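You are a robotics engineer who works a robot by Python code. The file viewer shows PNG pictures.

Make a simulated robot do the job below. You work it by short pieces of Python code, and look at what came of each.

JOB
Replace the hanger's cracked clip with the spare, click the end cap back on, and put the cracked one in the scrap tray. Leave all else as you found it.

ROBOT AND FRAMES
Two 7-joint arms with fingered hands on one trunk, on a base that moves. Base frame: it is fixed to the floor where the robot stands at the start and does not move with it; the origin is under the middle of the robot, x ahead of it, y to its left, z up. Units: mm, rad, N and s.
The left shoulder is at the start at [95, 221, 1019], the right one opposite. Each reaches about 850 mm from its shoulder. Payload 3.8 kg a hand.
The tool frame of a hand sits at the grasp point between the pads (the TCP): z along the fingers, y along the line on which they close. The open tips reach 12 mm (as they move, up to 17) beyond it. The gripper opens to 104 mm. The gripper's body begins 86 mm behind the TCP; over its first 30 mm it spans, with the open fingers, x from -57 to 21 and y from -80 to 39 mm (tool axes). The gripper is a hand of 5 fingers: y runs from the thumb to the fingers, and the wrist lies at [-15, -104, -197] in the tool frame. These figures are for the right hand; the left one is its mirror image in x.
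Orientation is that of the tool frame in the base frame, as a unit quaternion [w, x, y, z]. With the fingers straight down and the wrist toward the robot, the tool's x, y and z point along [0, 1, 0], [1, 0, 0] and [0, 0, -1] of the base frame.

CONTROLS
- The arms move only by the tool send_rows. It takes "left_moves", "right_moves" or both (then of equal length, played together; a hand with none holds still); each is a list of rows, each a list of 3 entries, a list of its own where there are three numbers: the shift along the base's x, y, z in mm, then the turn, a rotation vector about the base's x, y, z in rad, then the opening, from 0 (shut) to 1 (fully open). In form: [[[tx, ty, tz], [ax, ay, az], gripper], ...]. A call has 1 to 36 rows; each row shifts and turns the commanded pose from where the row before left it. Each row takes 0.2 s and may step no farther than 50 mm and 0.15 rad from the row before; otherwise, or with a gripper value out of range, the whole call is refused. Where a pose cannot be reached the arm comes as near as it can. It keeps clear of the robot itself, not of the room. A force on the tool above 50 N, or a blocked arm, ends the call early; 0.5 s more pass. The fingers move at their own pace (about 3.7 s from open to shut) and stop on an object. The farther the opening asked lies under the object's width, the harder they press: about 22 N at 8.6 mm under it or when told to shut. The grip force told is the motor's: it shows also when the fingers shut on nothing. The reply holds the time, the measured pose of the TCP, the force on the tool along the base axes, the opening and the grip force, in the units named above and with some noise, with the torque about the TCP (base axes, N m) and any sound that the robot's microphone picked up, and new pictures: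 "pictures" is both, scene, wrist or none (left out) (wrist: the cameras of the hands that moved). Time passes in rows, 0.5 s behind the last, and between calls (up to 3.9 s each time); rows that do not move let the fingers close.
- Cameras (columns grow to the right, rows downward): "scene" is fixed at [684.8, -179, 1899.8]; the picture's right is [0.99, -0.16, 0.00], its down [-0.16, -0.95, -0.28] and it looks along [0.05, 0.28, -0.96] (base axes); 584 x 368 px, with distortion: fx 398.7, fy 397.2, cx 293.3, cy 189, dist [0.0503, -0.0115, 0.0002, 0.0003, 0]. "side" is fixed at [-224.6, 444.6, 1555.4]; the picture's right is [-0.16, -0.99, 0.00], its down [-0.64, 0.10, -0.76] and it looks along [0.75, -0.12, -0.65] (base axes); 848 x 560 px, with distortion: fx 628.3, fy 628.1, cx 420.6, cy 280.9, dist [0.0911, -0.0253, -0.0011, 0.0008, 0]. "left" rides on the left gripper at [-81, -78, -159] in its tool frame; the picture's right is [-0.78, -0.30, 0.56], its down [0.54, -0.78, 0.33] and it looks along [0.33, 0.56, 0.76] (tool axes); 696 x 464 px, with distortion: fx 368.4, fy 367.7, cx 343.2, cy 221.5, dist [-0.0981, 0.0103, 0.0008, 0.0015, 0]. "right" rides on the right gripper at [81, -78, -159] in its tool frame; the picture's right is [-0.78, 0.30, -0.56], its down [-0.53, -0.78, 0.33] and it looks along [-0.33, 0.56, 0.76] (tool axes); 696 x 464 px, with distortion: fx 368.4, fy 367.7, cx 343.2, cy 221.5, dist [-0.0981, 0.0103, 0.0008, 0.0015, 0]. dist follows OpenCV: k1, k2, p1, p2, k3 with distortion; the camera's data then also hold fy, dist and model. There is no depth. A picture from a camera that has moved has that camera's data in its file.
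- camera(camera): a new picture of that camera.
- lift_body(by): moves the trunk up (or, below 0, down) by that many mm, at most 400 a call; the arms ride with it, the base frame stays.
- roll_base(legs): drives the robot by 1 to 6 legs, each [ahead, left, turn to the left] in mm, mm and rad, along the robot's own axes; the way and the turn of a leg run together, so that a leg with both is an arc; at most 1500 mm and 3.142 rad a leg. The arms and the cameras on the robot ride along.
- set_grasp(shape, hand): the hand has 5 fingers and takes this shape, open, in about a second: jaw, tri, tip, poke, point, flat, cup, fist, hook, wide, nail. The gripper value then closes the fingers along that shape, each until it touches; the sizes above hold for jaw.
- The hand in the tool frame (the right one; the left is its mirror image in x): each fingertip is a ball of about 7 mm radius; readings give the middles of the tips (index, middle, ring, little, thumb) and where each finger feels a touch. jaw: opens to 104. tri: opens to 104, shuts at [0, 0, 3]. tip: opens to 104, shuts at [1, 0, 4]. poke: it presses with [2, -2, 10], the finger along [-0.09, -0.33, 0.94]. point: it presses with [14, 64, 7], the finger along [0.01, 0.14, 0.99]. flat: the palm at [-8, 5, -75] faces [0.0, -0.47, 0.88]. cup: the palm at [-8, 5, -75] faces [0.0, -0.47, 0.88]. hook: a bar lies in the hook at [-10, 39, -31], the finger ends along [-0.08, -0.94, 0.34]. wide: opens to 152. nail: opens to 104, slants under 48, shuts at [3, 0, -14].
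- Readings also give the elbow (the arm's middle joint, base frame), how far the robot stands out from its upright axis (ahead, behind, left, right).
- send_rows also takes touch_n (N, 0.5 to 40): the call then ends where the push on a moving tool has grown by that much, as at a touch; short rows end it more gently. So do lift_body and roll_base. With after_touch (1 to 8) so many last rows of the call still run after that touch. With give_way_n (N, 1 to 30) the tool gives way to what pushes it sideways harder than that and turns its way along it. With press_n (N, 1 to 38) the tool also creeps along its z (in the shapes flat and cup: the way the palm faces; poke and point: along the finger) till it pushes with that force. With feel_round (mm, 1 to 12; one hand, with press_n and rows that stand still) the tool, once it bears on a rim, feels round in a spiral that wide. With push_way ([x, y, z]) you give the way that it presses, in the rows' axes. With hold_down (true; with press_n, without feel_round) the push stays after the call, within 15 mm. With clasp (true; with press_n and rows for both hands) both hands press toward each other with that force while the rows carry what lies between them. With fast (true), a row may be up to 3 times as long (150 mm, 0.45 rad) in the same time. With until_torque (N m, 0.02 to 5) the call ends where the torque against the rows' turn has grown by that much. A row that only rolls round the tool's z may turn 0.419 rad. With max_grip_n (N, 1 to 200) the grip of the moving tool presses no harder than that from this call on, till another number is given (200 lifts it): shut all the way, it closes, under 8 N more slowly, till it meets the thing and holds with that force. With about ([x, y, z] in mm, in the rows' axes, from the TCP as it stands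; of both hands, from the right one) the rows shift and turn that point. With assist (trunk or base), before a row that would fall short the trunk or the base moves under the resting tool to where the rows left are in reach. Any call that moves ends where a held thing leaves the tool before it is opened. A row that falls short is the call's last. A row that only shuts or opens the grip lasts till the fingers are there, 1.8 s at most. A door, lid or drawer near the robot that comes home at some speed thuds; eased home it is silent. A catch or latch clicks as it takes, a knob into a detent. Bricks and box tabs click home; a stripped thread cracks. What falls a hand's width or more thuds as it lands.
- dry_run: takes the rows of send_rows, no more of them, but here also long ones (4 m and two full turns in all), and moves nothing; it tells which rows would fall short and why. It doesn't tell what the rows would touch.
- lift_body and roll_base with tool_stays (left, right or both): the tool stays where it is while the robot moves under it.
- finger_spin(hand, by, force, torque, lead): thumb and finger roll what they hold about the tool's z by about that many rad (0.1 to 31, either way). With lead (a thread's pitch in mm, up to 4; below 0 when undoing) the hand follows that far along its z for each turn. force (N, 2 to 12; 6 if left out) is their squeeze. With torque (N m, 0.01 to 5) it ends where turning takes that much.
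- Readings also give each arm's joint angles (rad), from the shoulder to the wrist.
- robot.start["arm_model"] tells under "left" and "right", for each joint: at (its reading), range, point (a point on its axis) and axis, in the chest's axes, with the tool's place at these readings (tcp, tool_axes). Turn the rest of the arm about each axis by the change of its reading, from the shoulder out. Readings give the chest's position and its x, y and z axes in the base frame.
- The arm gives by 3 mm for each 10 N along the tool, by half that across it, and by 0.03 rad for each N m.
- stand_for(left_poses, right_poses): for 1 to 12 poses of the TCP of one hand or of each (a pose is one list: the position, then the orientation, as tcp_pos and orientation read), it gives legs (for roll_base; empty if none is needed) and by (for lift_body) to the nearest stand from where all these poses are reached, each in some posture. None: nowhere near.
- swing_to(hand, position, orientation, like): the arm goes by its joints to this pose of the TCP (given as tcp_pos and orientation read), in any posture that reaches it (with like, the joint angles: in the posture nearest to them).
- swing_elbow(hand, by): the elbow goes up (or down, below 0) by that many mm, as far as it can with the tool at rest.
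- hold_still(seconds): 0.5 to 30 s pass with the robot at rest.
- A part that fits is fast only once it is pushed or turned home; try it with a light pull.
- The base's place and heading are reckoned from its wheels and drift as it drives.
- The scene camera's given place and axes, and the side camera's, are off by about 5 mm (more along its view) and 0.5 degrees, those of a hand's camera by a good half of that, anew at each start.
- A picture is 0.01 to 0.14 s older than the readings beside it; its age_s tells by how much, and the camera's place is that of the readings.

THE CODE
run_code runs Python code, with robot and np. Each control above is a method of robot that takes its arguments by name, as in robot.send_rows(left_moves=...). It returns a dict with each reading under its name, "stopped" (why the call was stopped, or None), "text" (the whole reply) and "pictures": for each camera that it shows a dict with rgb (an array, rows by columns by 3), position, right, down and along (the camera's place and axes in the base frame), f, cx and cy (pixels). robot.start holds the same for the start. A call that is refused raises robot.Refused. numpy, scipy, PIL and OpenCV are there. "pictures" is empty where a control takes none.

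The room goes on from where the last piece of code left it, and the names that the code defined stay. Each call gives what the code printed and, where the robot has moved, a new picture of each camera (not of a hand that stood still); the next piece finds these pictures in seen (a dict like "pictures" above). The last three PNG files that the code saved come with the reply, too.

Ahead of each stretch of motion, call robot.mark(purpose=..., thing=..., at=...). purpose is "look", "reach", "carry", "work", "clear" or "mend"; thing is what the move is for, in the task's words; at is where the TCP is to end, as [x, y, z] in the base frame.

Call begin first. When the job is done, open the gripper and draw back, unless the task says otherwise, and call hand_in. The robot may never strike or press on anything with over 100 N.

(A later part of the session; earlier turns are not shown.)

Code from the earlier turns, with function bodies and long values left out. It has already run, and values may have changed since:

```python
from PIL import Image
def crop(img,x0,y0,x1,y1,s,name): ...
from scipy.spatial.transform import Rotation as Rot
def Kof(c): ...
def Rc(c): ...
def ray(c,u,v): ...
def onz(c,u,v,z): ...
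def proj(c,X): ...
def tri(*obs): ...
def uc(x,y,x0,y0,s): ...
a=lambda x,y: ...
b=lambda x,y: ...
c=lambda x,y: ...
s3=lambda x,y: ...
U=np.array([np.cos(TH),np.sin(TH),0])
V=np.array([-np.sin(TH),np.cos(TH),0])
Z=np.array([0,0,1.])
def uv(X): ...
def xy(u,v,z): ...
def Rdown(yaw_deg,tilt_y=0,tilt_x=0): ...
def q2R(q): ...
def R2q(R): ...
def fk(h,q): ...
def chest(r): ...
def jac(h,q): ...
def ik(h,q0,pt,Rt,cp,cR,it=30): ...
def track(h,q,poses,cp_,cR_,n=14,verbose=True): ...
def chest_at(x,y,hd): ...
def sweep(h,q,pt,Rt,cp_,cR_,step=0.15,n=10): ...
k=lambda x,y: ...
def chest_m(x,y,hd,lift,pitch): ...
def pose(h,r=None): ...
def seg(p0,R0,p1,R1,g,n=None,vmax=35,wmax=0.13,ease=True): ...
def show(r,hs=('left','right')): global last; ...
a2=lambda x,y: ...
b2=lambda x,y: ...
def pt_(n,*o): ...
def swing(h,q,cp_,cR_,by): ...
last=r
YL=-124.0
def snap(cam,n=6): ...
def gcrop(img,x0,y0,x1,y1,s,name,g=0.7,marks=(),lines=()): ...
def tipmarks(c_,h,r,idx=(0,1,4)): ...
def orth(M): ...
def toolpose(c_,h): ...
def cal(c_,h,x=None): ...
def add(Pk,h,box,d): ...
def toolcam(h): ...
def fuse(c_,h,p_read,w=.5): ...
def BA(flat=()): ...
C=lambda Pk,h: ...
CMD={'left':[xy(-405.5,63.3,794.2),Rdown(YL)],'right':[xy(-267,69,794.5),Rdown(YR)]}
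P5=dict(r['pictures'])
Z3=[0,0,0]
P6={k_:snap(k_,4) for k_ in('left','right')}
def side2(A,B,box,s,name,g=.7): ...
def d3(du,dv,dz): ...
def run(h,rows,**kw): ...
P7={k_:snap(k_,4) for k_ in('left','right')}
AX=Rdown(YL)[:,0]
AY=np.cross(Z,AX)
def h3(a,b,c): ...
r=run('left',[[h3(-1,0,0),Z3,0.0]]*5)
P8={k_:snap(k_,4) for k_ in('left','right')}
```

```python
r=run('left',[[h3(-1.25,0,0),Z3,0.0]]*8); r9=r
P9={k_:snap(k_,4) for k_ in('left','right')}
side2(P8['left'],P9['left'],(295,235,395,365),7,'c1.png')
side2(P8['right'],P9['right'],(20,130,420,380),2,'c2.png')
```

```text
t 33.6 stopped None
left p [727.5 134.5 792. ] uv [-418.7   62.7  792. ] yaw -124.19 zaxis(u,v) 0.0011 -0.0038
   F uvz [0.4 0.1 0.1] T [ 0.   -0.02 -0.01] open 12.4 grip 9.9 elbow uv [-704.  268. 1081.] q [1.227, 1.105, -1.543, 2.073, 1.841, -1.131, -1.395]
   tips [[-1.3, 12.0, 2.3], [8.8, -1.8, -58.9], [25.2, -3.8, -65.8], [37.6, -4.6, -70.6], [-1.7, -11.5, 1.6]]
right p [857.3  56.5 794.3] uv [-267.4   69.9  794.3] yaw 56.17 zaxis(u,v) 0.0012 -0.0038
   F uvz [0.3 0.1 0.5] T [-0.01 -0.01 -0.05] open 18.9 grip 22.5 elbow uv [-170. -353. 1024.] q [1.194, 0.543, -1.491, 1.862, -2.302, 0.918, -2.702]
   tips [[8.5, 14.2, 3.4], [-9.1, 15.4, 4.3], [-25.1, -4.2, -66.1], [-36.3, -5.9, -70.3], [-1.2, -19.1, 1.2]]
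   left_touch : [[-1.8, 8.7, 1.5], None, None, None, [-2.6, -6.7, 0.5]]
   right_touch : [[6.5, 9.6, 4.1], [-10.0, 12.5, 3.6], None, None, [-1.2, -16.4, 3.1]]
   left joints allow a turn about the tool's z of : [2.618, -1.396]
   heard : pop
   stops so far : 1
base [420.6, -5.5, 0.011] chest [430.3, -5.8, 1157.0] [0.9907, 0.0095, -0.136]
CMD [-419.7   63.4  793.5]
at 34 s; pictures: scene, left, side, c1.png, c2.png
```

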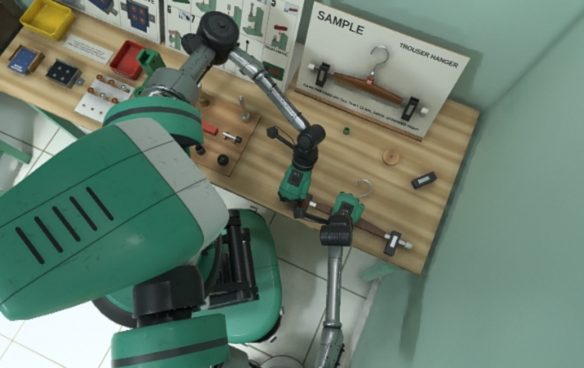

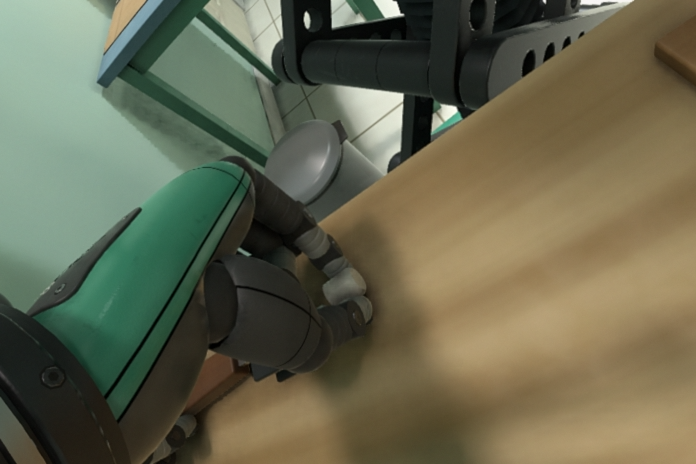

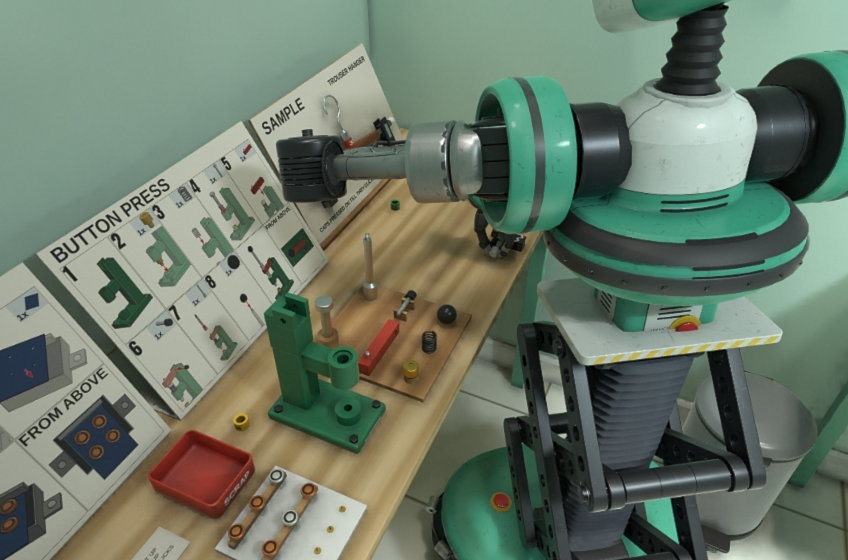

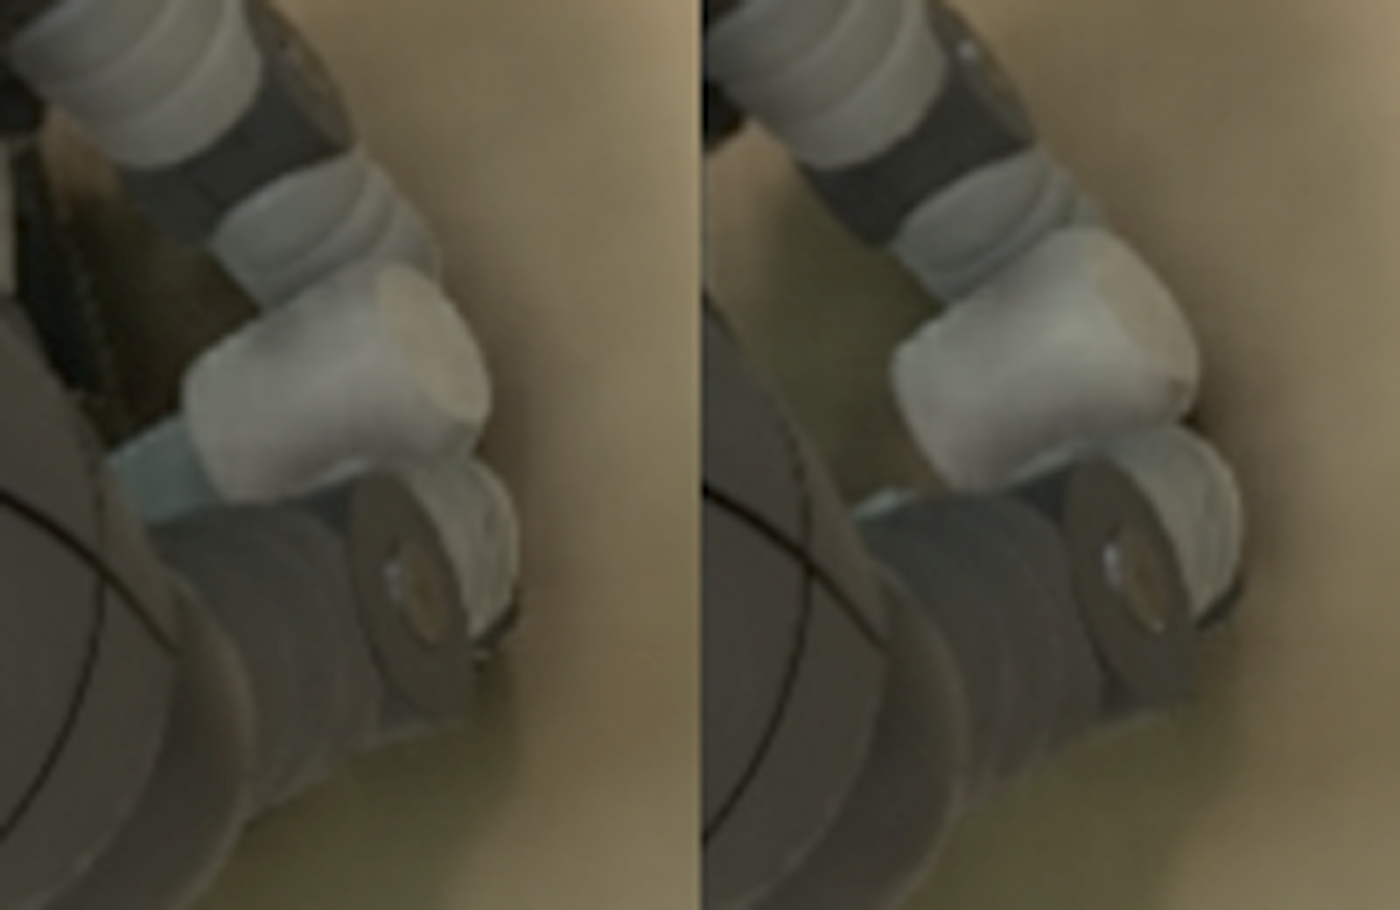

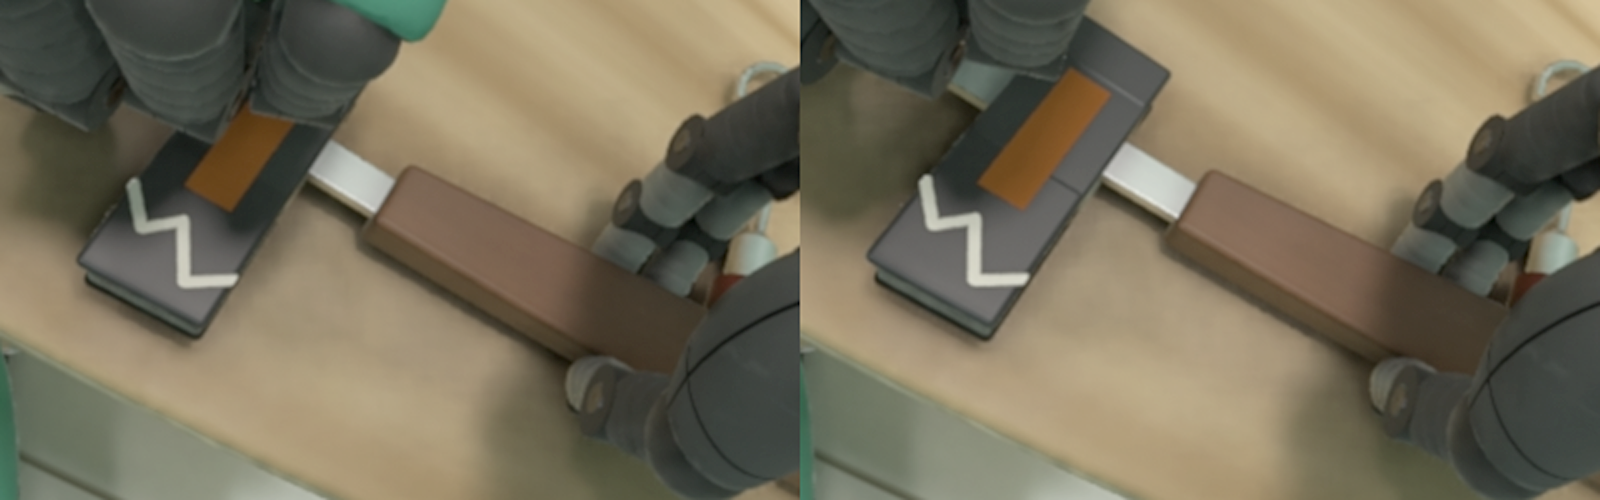

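```python
def path(h,wps,g,vmax=30,wmax=0.13,nmin=3,smooth=2):
    # flowing rows through waypoints (pos,R), from the commanded pose
    ps=[CMD[h][0]]+[np.array(w[0],float) for w in wps]; Rs=[CMD[h][1]]+[w[1] for w in wps]
    rv=[Rot.from_matrix(Rs[i+1]@Rs[i].T).as_rotvec() for i in range(len(wps))]
    T=np.r_[0,np.cumsum([max(np.linalg.norm(ps[i+1]-ps[i])/vmax,np.linalg.norm(rv[i])/wmax,1e-3) for i in range(len(wps))])]
    n=max(nmin,int(np.ceil(T[-1]+1.2))); w=np.ones(n)
    if n>2: w[0]=w[-1]=.4
    ts=np.cumsum(w)/w.sum()*T[-1]; rows=[]; pp,RR=ps[0],Rs[0]
    for j,t in enumerate(ts):
        i=min(np.searchsorted(T,t,'left')-1,len(wps)-1); s=(t-T[i])/(T[i+1]-T[i])
        p_=ps[i]+s*(ps[i+1]-ps[i]); R_=Rot.from_rotvec(s*rv[i]).as_matrix()@Rs[i]
        rows.append([(p_-pp).tolist(),Rot.from_matrix(R_@RR.T).as_rotvec().tolist(),float(g)]); pp,RR=p_,R_
    return rows
RL=Rdown(YL); CAP_ON=xy(-404.7,63.3,793.5)
robot.mark(purpose="carry",thing="end cap",at=xy(-468,110,790).tolist())
r=run('left',path('left',[(xy(-432,65,800),RL),(xy(-462,105,803),RL),(xy(-468,110,795),RL)],0.0,vmax=18))
P10={k_:snap(k_,4) for k_ in('left','right')}
if not r['stopped']:
    r=run('left',[[[0,0,-.8],Z3,0.0]]*9,touch_n=1.5)
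    P11={k_:snap(k_,4) for k_ in('left','right')}
    side2(P10['left'],P11['left'],(295,235,395,365),7,'c1.png')
gcrop(P10['right']['rgb'],60,120,180,220,10,'c2.png')
```

```text
t 35.2 stopped None
left p [713.2 201.5 794.1] uv [-467.7  110.6  794.1] yaw -124.33 zaxis(u,v) 0.0042 -0.0071
   F uvz [ 0.2 -0.1  0.9] T [ 0.01 -0.    0.03] open 11.4 grip 9.7 elbow uv [-757.  264. 1100.] q [1.187, 1.304, -1.517, 2.1, 1.908, -1.178, -1.58]
   tips [[-1.3, 12.0, 2.3], [8.8, -1.8, -58.9], [25.2, -3.8, -65.8], [37.0, -6.4, -71.1], [0.8, -11.0, 2.9]]
right p [857.3  56.5 794.3] uv [-267.4   69.9  794.3] yaw 56.17 zaxis(u,v) 0.0012 -0.0038
   F uvz [0.  0.5 0.4] T [ 0.03 -0.01 -0.03] open 18.9 grip 22.0 elbow uv [-170. -353. 1024.] q [1.194, 0.543, -1.491, 1.862, -2.302, 0.918, -2.702]
   tips [[8.5, 14.2, 3.4], [-9.1, 15.4, 4.3], [-25.1, -4.2, -66.1], [-36.3, -5.9, -70.3], [-1.2, -19.1, 1.2]]
   left_touch : [[-2.1, 7.8, 2.2], None, None, None, [-0.9, -5.7, 0.2]]
   right_touch : [[6.8, 9.1, 3.3], [-9.4, 12.3, 3.8], None, None, [-0.6, -15.9, 2.9]]
   left joints allow a turn about the tool's z of : [2.618, -1.047]
   stops so far : 1
base [420.6, -5.5, 0.011] chest [430.3, -5.8, 1157.0] [0.9907, 0.0095, -0.136]
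CMD [-468.  110.  795.]
t 36.4 stopped stopped in row 4 (left hand): the force on the tool changed by as much as was asked; the commanded pose now lies on the row's line, as far along as the tool got
left p [712.2 201.5 791.7] uv [-468.6  110.   791.7] yaw -124.30 zaxis(u,v) 0.0036 -0.0052
   F uvz [-0.2 -0.5  1.4] T [ 0.03  0.03 -0.02] open 10.3 grip 10.4 elbow uv [-757.  264. 1101.] q [1.185, 1.302, -1.517, 2.096, 1.904, -1.176, -1.58]
   tips [[-1.6, 12.1, 4.1], [8.8, -1.8, -58.9], [25.2, -3.8, -65.8], [37.0, -6.4, -71.1], [0.8, -11.0, 2.9]]
right p [857.3  56.5 794.3] uv [-267.4   69.9  794.3] yaw 56.17 zaxis(u,v) 0.0012 -0.0038
   F uvz [ 0.8 -0.4 -0.3] T [ 0.01 -0.01  0.01] open 18.9 grip 21.8 elbow uv [-170. -353. 1024.] q [1.194, 0.543, -1.491, 1.862, -2.302, 0.918, -2.702]
   tips [[8.5, 14.2, 3.4], [-9.1, 15.4, 4.3], [-25.1, -4.2, -66.1], [-36.3, -5.9, -70.3], [-1.2, -19.1, 1.2]]
   left_touch : [[-2.3, 8.1, 2.6], None, None, None, [-1.0, -7.1, 2.5]]
   right_touch : [[7.1, 10.1, 3.3], [-9.8, 12.0, 3.3], None, None, [-1.1, -16.2, 3.4]]
   left joints allow a turn about the tool's z of : [2.618, -1.047]
   stops so far : 1
   stopped in row 4 (left hand) : the force on the tool changed by as much as was asked; the commanded pose now lies on the row's line, as far along as the tool got
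base [420.6, -5.5, 0.011] chest [430.2, -5.8, 1157.0] [0.9907, 0.0096, -0.1359]
CMD [-468.6  110.   791.7]
at 36 s; pictures: scene, left, side, c1.png, c2.png
```

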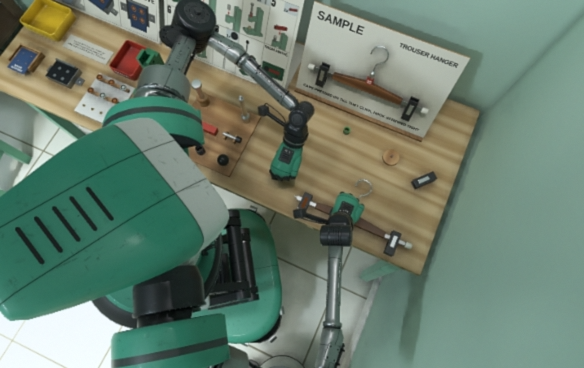

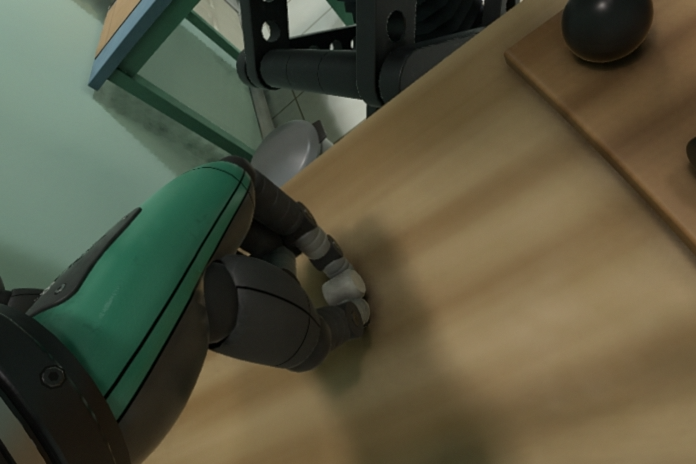

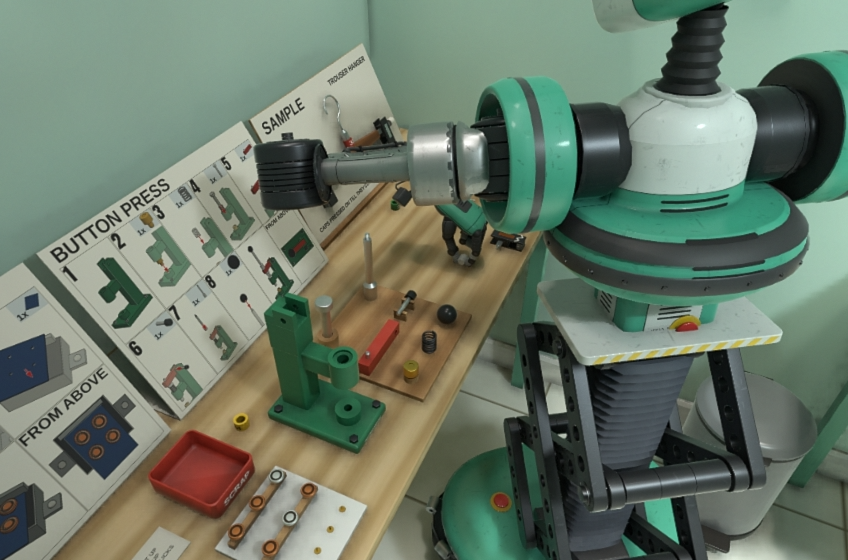

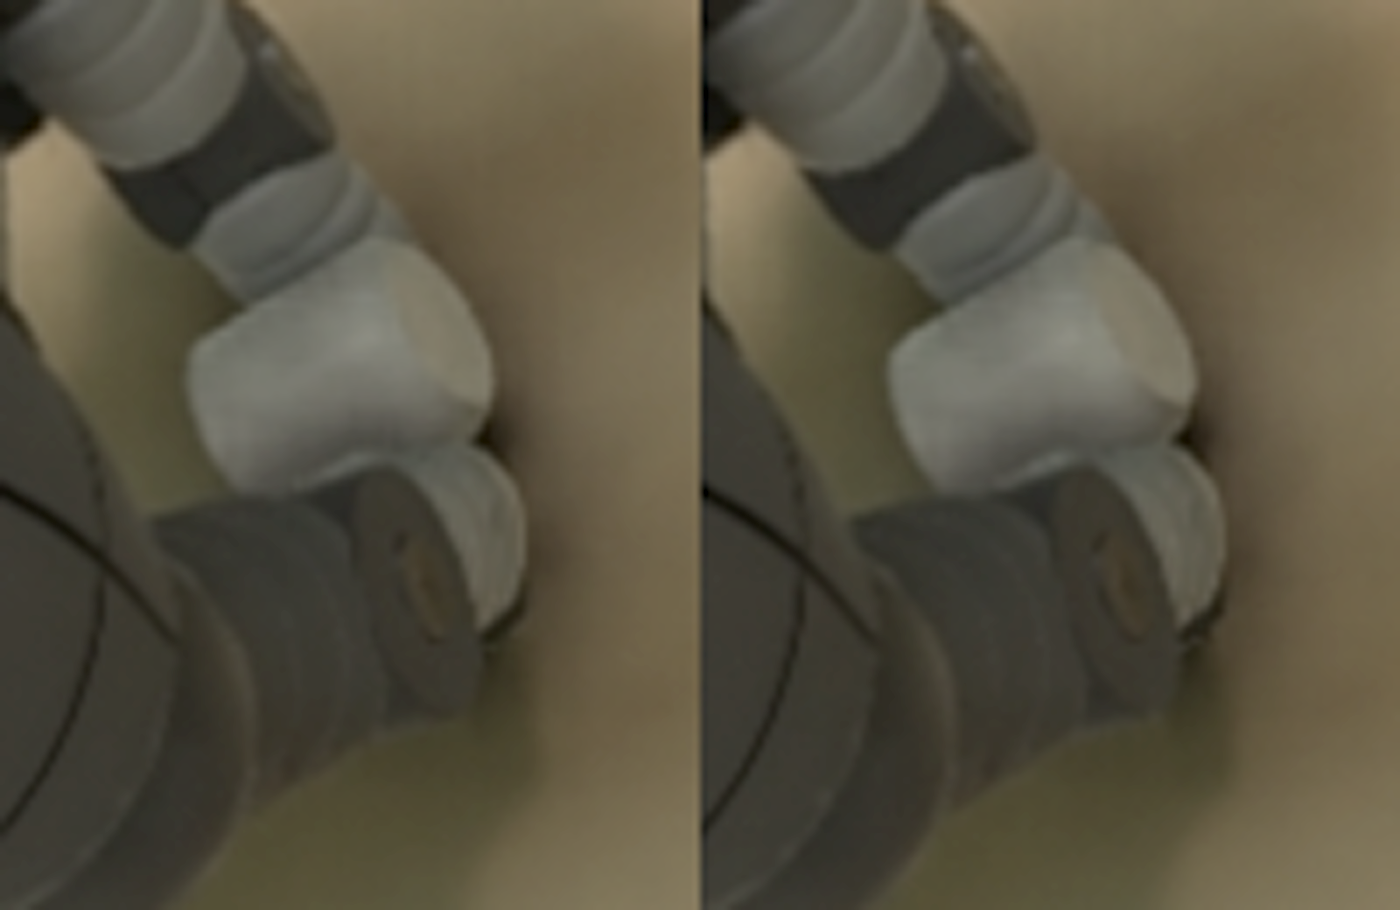

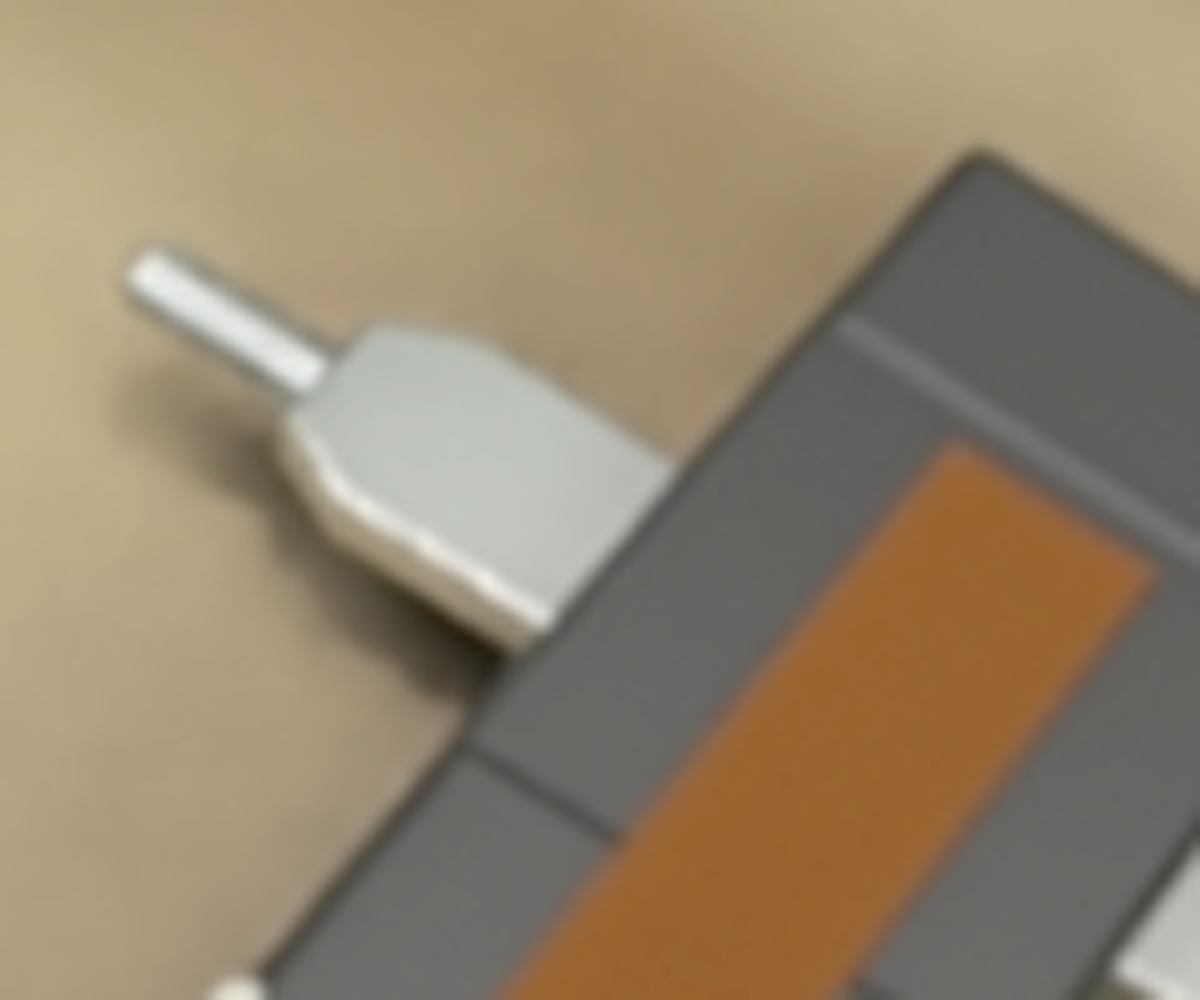

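```python
r=robot.hold_still(seconds=0.6); show(r)
print(uv(toolpose(P10['left'],'left')[0]),uv(toolpose(P11['left'],'left')[0]))
```

```text
t 37.0 stopped None
left p [712.2 201.5 791.8] uv [-468.6  110.   791.8] yaw -124.19 zaxis(u,v) 0.0036 -0.0052
   F uvz [-0.7 -0.   0.6] T [-0.01 -0.01 -0.01] open 10.3 grip 10.4 elbow uv [-757.  264. 1101.] q [1.185, 1.302, -1.517, 2.096, 1.904, -1.176, -1.58]
   tips [[-1.6, 12.1, 4.1], [8.8, -1.8, -58.9], [25.2, -3.8, -65.8], [37.0, -6.4, -71.1], [0.8, -11.0, 2.9]]
right p [857.3  56.5 794.3] uv [-267.4   69.9  794.3] yaw 56.17 zaxis(u,v) 0.0012 -0.0038
   F uvz [0.7 0.  0.2] T [-0.   -0.01 -0.01] open 18.6 grip 22.1 elbow uv [-170. -353. 1024.] q [1.194, 0.543, -1.491, 1.862, -2.304, 0.918, -2.702]
   tips [[8.5, 14.2, 3.4], [-7.4, 15.6, 3.7], [-25.1, -4.2, -66.1], [-36.3, -5.9, -70.3], [-1.2, -19.1, 1.2]]
   left_mean force : [0.1, 0.27, 1.23]
   left_touch : [[-2.2, 7.8, 2.6], None, None, None, [-0.9, -7.6, 1.3]]
   right_mean force : [0.12, 0.15, 0.39]
   right_touch : [[6.6, 9.6, 3.6], [-8.1, 11.9, 3.9], None, None, [-1.0, -16.0, 2.5]]
   stops so far : 1
base [420.6, -5.5, 0.011] chest [430.2, -5.8, 1157.0] [0.9907, 0.0096, -0.1359]
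[-467.909  109.447  794.199] [-467.737  111.294  791.913]
at 37 s; pictures: scene, side
```

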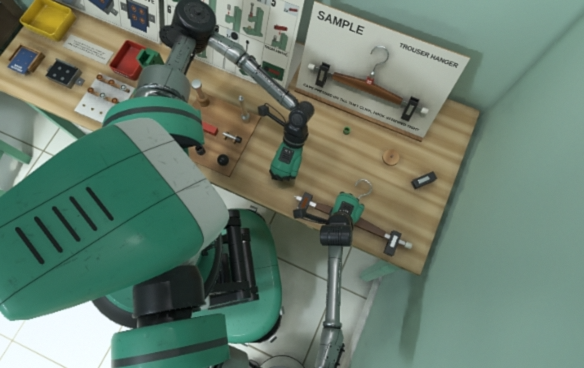

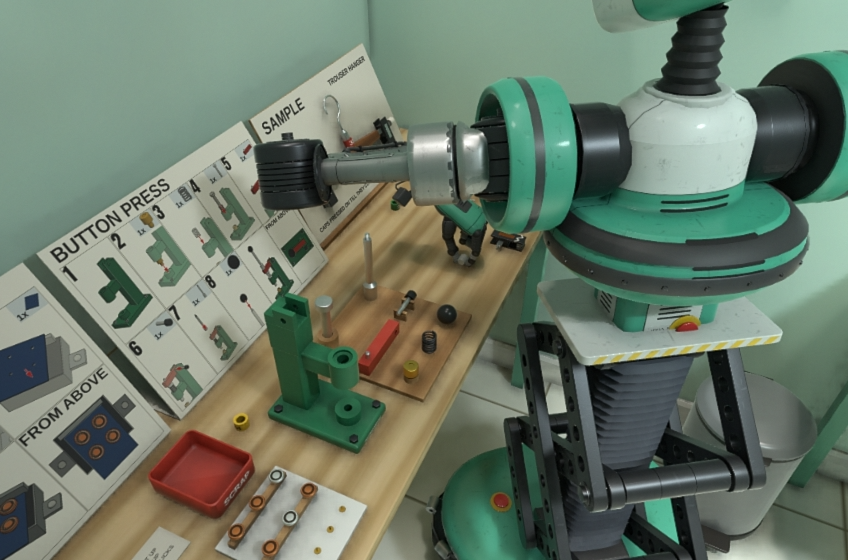

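```python
robot.mark(purpose="clear",thing="end cap",at=xy(-468,110,825).tolist())
CMD['left']=[xy(-468,110,792.3),RL]
r=run('left',[[Z3,Z3,g/104] for g in (15,18.5,22,26)])
P12={k_:snap(k_,4) for k_ in('left','right')}; r12=r
side2(P11['left'],P12['left'],(295,235,395,365),7,'c1.png')
Image.fromarray(P12['right']['rgb']).save('c2.png')
```

```text
t 38.9 stopped None
left p [712.2 201.5 791.6] uv [-468.6  110.   791.6] yaw -124.19 zaxis(u,v) 0.0036 -0.0052
   F uvz [-0.   0.9  1.5] T [-0.04  0.01  0.02] open 33.9 grip 16.2 elbow uv [-757.  264. 1101.] q [1.185, 1.302, -1.517, 2.096, 1.904, -1.176, -1.58]
   tips [[0.0, 22.4, 4.4], [7.2, -4.0, -49.0], [25.3, -7.7, -57.4], [36.2, -8.3, -63.1], [0.0, -23.2, 1.8]]
right p [857.3  56.6 794.4] uv [-267.5   70.   794.4] yaw 56.17 zaxis(u,v) -0.0008 -0.0044
   F uvz [ 1.   0.2 -0.3] T [-0.    0.02  0.05] open 18.4 grip 22.4 elbow uv [-169. -353. 1024.] q [1.194, 0.541, -1.491, 1.861, -2.302, 0.918, -2.704]
   tips [[9.3, 14.4, 3.5], [-9.3, 16.0, 5.2], [-25.1, -4.2, -66.1], [-36.3, -5.9, -70.3], [0.2, -20.4, 2.7]]
   left_mean force : [0.12, 0.13, 1.07]
   left_touch : [None, None, None, None, [-4.3, -25.9, 12.0]]
   right_mean force : [-0.07, -0.03, 0.29]
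   right_touch : [[8.8, 9.6, 3.9], [-10.2, 12.0, 3.7], None, None, [0.1, -16.8, 3.5]]
   left joints allow a turn about the tool's z of : [2.618, -1.047]
   stops so far : 1
base [420.6, -5.5, 0.011] chest [430.2, -5.8, 1157.0] [0.9907, 0.0096, -0.1359]
CMD [-468.   110.   792.3]
at 39 s; pictures: scene, left, side, c1.png, c2.png
```

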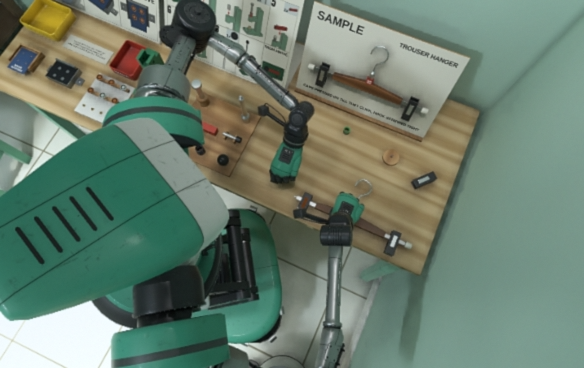

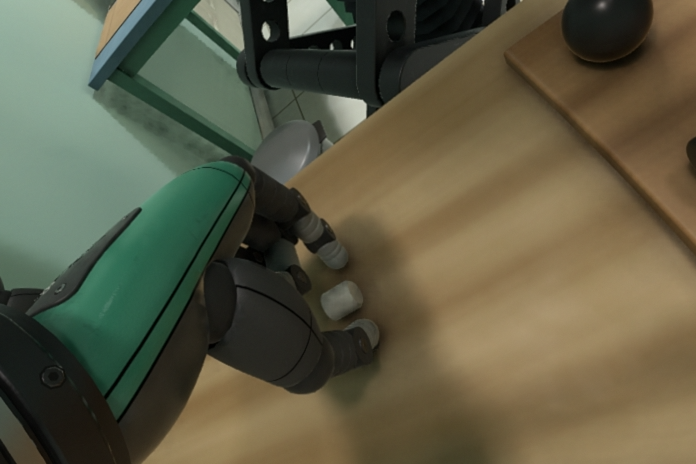

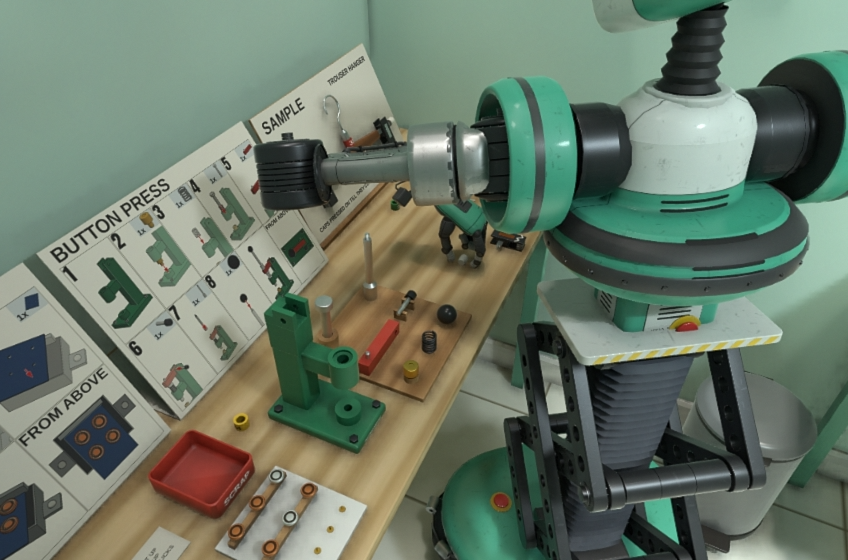

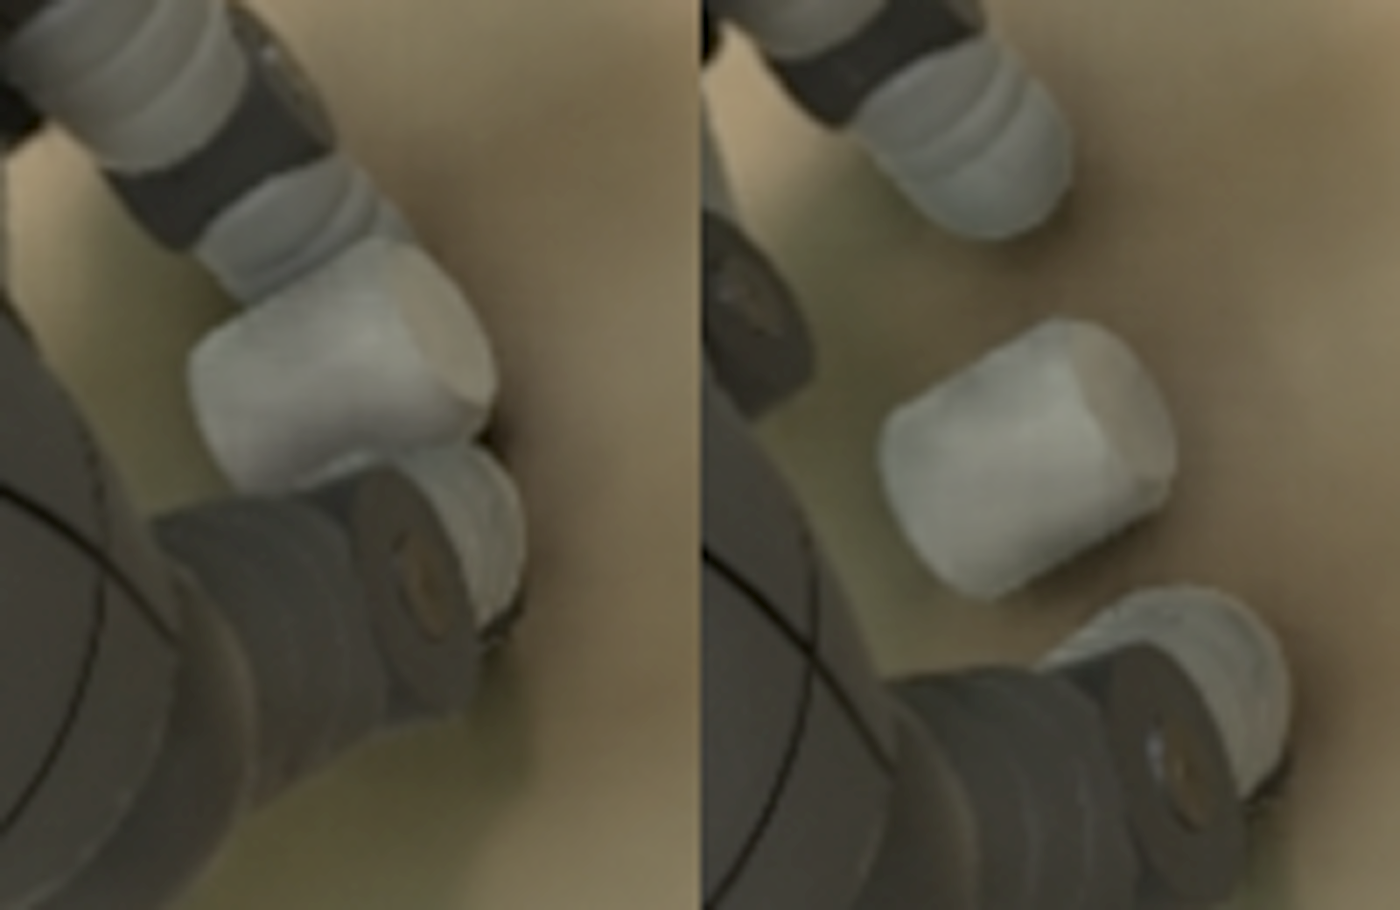

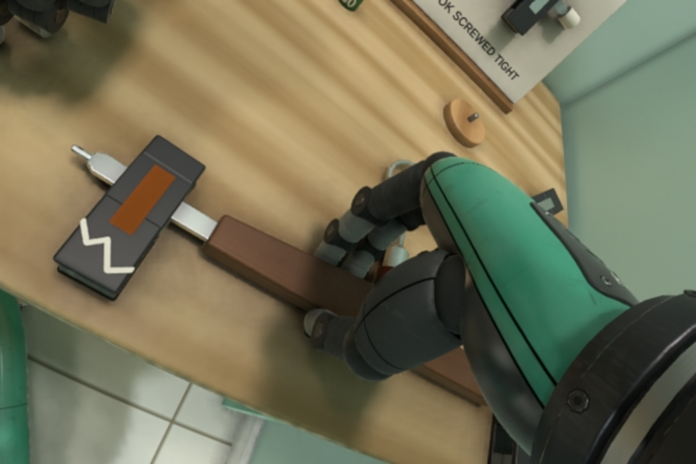

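```python
cr=cal(P12['right'],'right')
print('clip',[np.round(uv(onz(cr,*p_,800)),1) for p_ in [(158,134),(206,166),(53.5,257),(116,293)]],'pin',uv(onz(cr,73.5,146.5,790)),uv(toolpose(P12['right'],'right')[0]))
rows=path('left',[(xy(-468,110,812),RL)],26/104,vmax=15)+[]
rows=[[[0,0,5],Z3,30/104],[[0,0,12],Z3,30/104],[d3(6,-8,9).tolist(),Z3,.6],[d3(16,-20,3).tolist(),Z3,1.],[d3(15,-20,0).tolist(),Z3,1.],[d3(6,-8,0).tolist(),Z3,1.]]
print(robot.dry_run(left_moves=rows+[[d3(57,0,-23).tolist(),Z3,1.]])['text'])
robot.mark(purpose="reach",thing="cracked clip",at=xy(-367,53,798).tolist())
r=run('left',rows)
r=robot.set_grasp(shape='tri',hand='left'); show(r)
P13={k_:snap(k_,4) for k_ in('left','right')}; r13=r
```

```text
clip [array([-379.4,   84.5,  800. ]), array([-354.2,   84.3,  800. ]), array([-380. ,   17.1,  800. ]), array([-354.9,   16.4,  800. ])] pin [-404.412   62.048  790.   ] [-267.598   68.645  794.347]
every row is in reach
left fingertips at the last pose, as now bent (base frame): [[753.0, 80.0, 795.0], [774.0, 98.0, 847.0], [790.0, 91.0, 855.0], [800.0, 86.0, 862.0], [778.0, 118.0, 797.0]]
t 39.5 stopped stopped in row 2 (left hand): the held thing left the tool; the commanded pose is now the measured one
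left p [713.6 200.6 798.3] uv [-466.9  110.   798.3] yaw -124.19 zaxis(u,v) 0.0031 -0.0033
   F uvz [ 0.4  0.3 -0.4] T [-0.01 -0.01  0.01] open 27.5 grip 0.0 elbow uv [-759.  265. 1103.] q [1.192, 1.307, -1.508, 2.108, 1.909, -1.185, -1.569]
   tips [[0.0, 22.4, 4.4], [7.7, -3.9, -47.3], [25.3, -6.8, -56.4], [37.5, -8.3, -62.5], [-0.5, -23.9, 3.4]]
right p [857.3  56.5 794.4] uv [-267.4   69.9  794.4] yaw 56.17 zaxis(u,v) -0.0008 -0.0044
   F uvz [0.7 0.8 0.1] T [ 0.01 -0.    0.03] open 18.4 grip 21.9 elbow uv [-169. -353. 1024.] q [1.194, 0.541, -1.491, 1.861, -2.302, 0.918, -2.704]
   tips [[9.3, 14.4, 3.5], [-9.3, 16.0, 5.2], [-25.1, -4.2, -66.1], [-36.3, -5.9, -70.3], [0.2, -20.4, 2.7]]
   right_touch : [[9.2, 10.1, 3.5], [-9.9, 12.2, 3.3], None, None, [0.2, -15.6, 2.8]]
   left joints allow a turn about the tool's z of : [2.618, -1.222]
   stops so far : 1
   stopped in row 2 (left hand) : the held thing left the tool; the commanded pose is now the measured one
base [420.6, -5.5, 0.011] chest [430.2, -5.9, 1157.0] [0.9907, 0.0096, -0.1359]
CMD [-466.9  110.   798.3]
t 40.5 stopped None
left p [713.5 200.5 798. ] uv [-466.9  109.9  798. ] yaw -124.30 zaxis(u,v) 0.0036 -0.0052
   F uvz [-0.1  0.3  0.3] T [-0.    0.04 -0.04] open 100.8 grip 0.0 elbow uv [-759.  265. 1103.] q [1.192, 1.307, -1.508, 2.108, 1.909, -1.185, -1.569]
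   tips [[-8.9, 58.5, 3.1], [8.8, 55.2, 4.9], [24.3, -6.6, -54.7], [37.5, -8.3, -62.5], [-0.2, -58.7, 2.6]]
right p [857.3  56.6 794.4] uv [-267.5   70.   794.4] yaw 56.17 zaxis(u,v) -0.0008 -0.0044
   F uvz [-0.1 -0.3 -0.3] T [-0.01 -0.01  0.  ] open 18.4 grip 22.2 elbow uv [-169. -353. 1024.] q [1.194, 0.541, -1.491, 1.861, -2.302, 0.918, -2.704]
   tips [[9.3, 14.4, 3.5], [-9.3, 16.0, 5.2], [-25.1, -4.2, -66.1], [-36.3, -5.9, -70.3], [0.2, -20.4, 2.7]]
   right_touch : [[9.1, 10.5, 4.5], [-9.9, 12.6, 2.5], None, None, [0.3, -15.9, 2.9]]
   stops so far : 1
base [420.6, -5.5, 0.011] chest [430.3, -5.8, 1157.0] [0.9907, 0.0096, -0.1359]
at 41 s; pictures: scene, left, side
```

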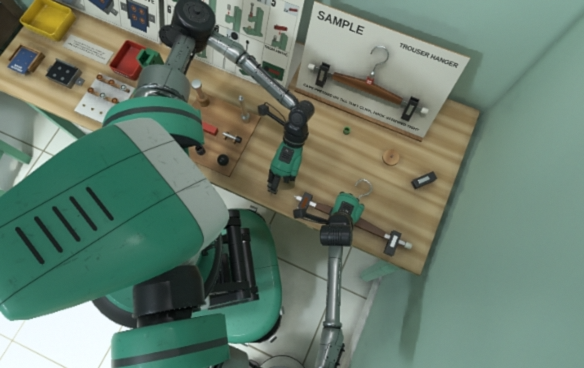

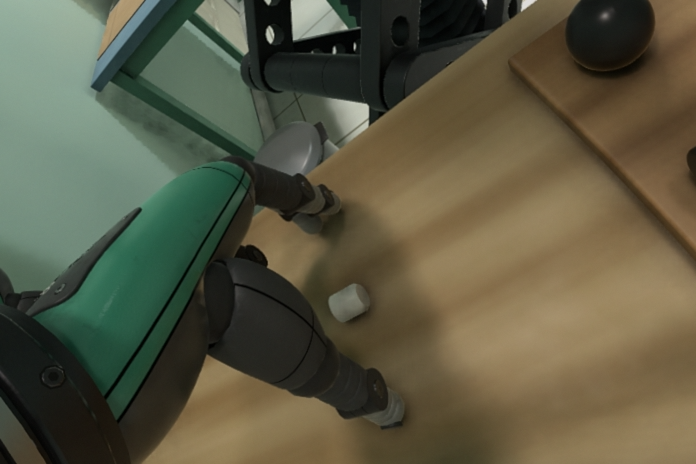

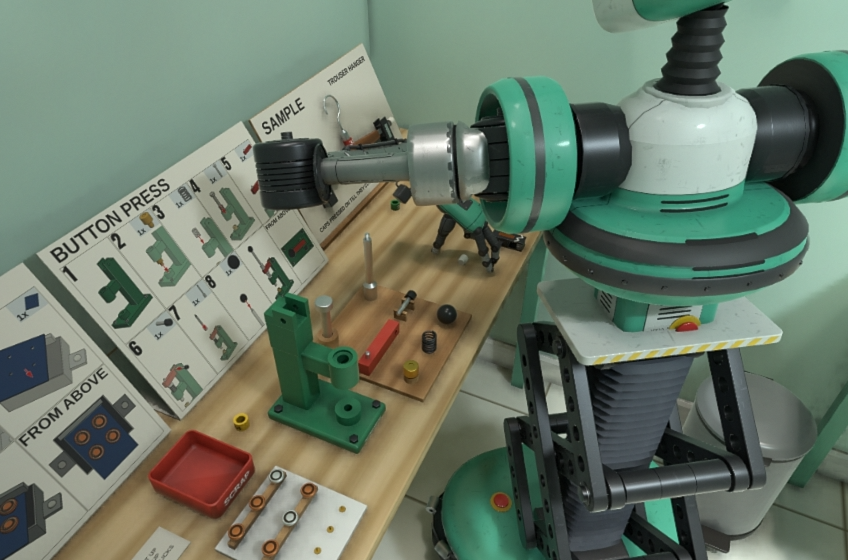

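```python
CMD['left']=[(np.array(r13['left_tcp_pos'])+toolpose(P13['left'],'left')[0])/2,pose('left',r13)[1]]
robot.mark(purpose="reach",thing="cracked clip",at=xy(-367,50,798.5).tolist())
rows=path('left',[(xy(-418,54,805),RL),(xy(-395,50,802),RL),(xy(-367,50,798.8),RL)],0.9,vmax=22)
for k_ in(-1,-2): rows[k_][2]=82/104
r=run('left',rows)
P14={k_:snap(k_,4) for k_ in('left','right')}; r14=r
gcrop(P14['left']['rgb'],270,190,430,430,5,'c1.png',marks=tipmarks(cal(P14['left'],'left'),'left',last))
gcrop(P14['right']['rgb'],0,100,280,360,4,'c2.png')
```

```text
t 42.4 stopped None
left p [764.3  94.2 799.7] uv [-365.7   49.6  799.7] yaw -123.83 zaxis(u,v) -0.0031 0.0033
   F uvz [ 0.5  0.6 -0.2] T [ 0.   -0.04  0.03] open 88.4 grip 15.9 elbow uv [-654.  268. 1063.] q [1.248, 0.922, -1.501, 1.937, 1.834, -1.175, -1.314]
   tips [[-8.3, 49.8, 5.3], [9.3, 47.3, 3.8], [24.3, -6.6, -54.7], [35.7, -8.6, -62.3], [0.0, -49.3, 4.6]]
right p [857.3  56.6 794.2] uv [-267.5   70.   794.2] yaw 56.17 zaxis(u,v) 0.0006 -0.0019
   F uvz [0.3 0.3 0.8] T [ 0.03  0.01 -0.01] open 19.5 grip 22.1 elbow uv [-171. -352. 1023.] q [1.194, 0.541, -1.492, 1.861, -2.302, 0.918, -2.704]
   tips [[8.3, 15.2, 3.7], [-9.2, 16.0, 3.1], [-25.1, -4.2, -66.1], [-36.3, -5.9, -70.3], [0.9, -20.2, 2.7]]
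   left_touch : [None, None, None, None, [-1.0, -40.2, 0.3]]
   right_touch : [[7.4, 9.6, 2.6], [-8.5, 10.7, 3.2], None, None, [1.8, -15.6, 3.3]]
   left joints allow a turn about the tool's z of : [1.222, -3.491]
   stops so far : 1
base [420.6, -5.5, 0.011] chest [430.2, -5.8, 1157.3] [0.9907, 0.0096, -0.1357]
CMD [-367.    50.   798.8]
at 43 s; pictures: scene, left, side, c1.png, c2.png
```

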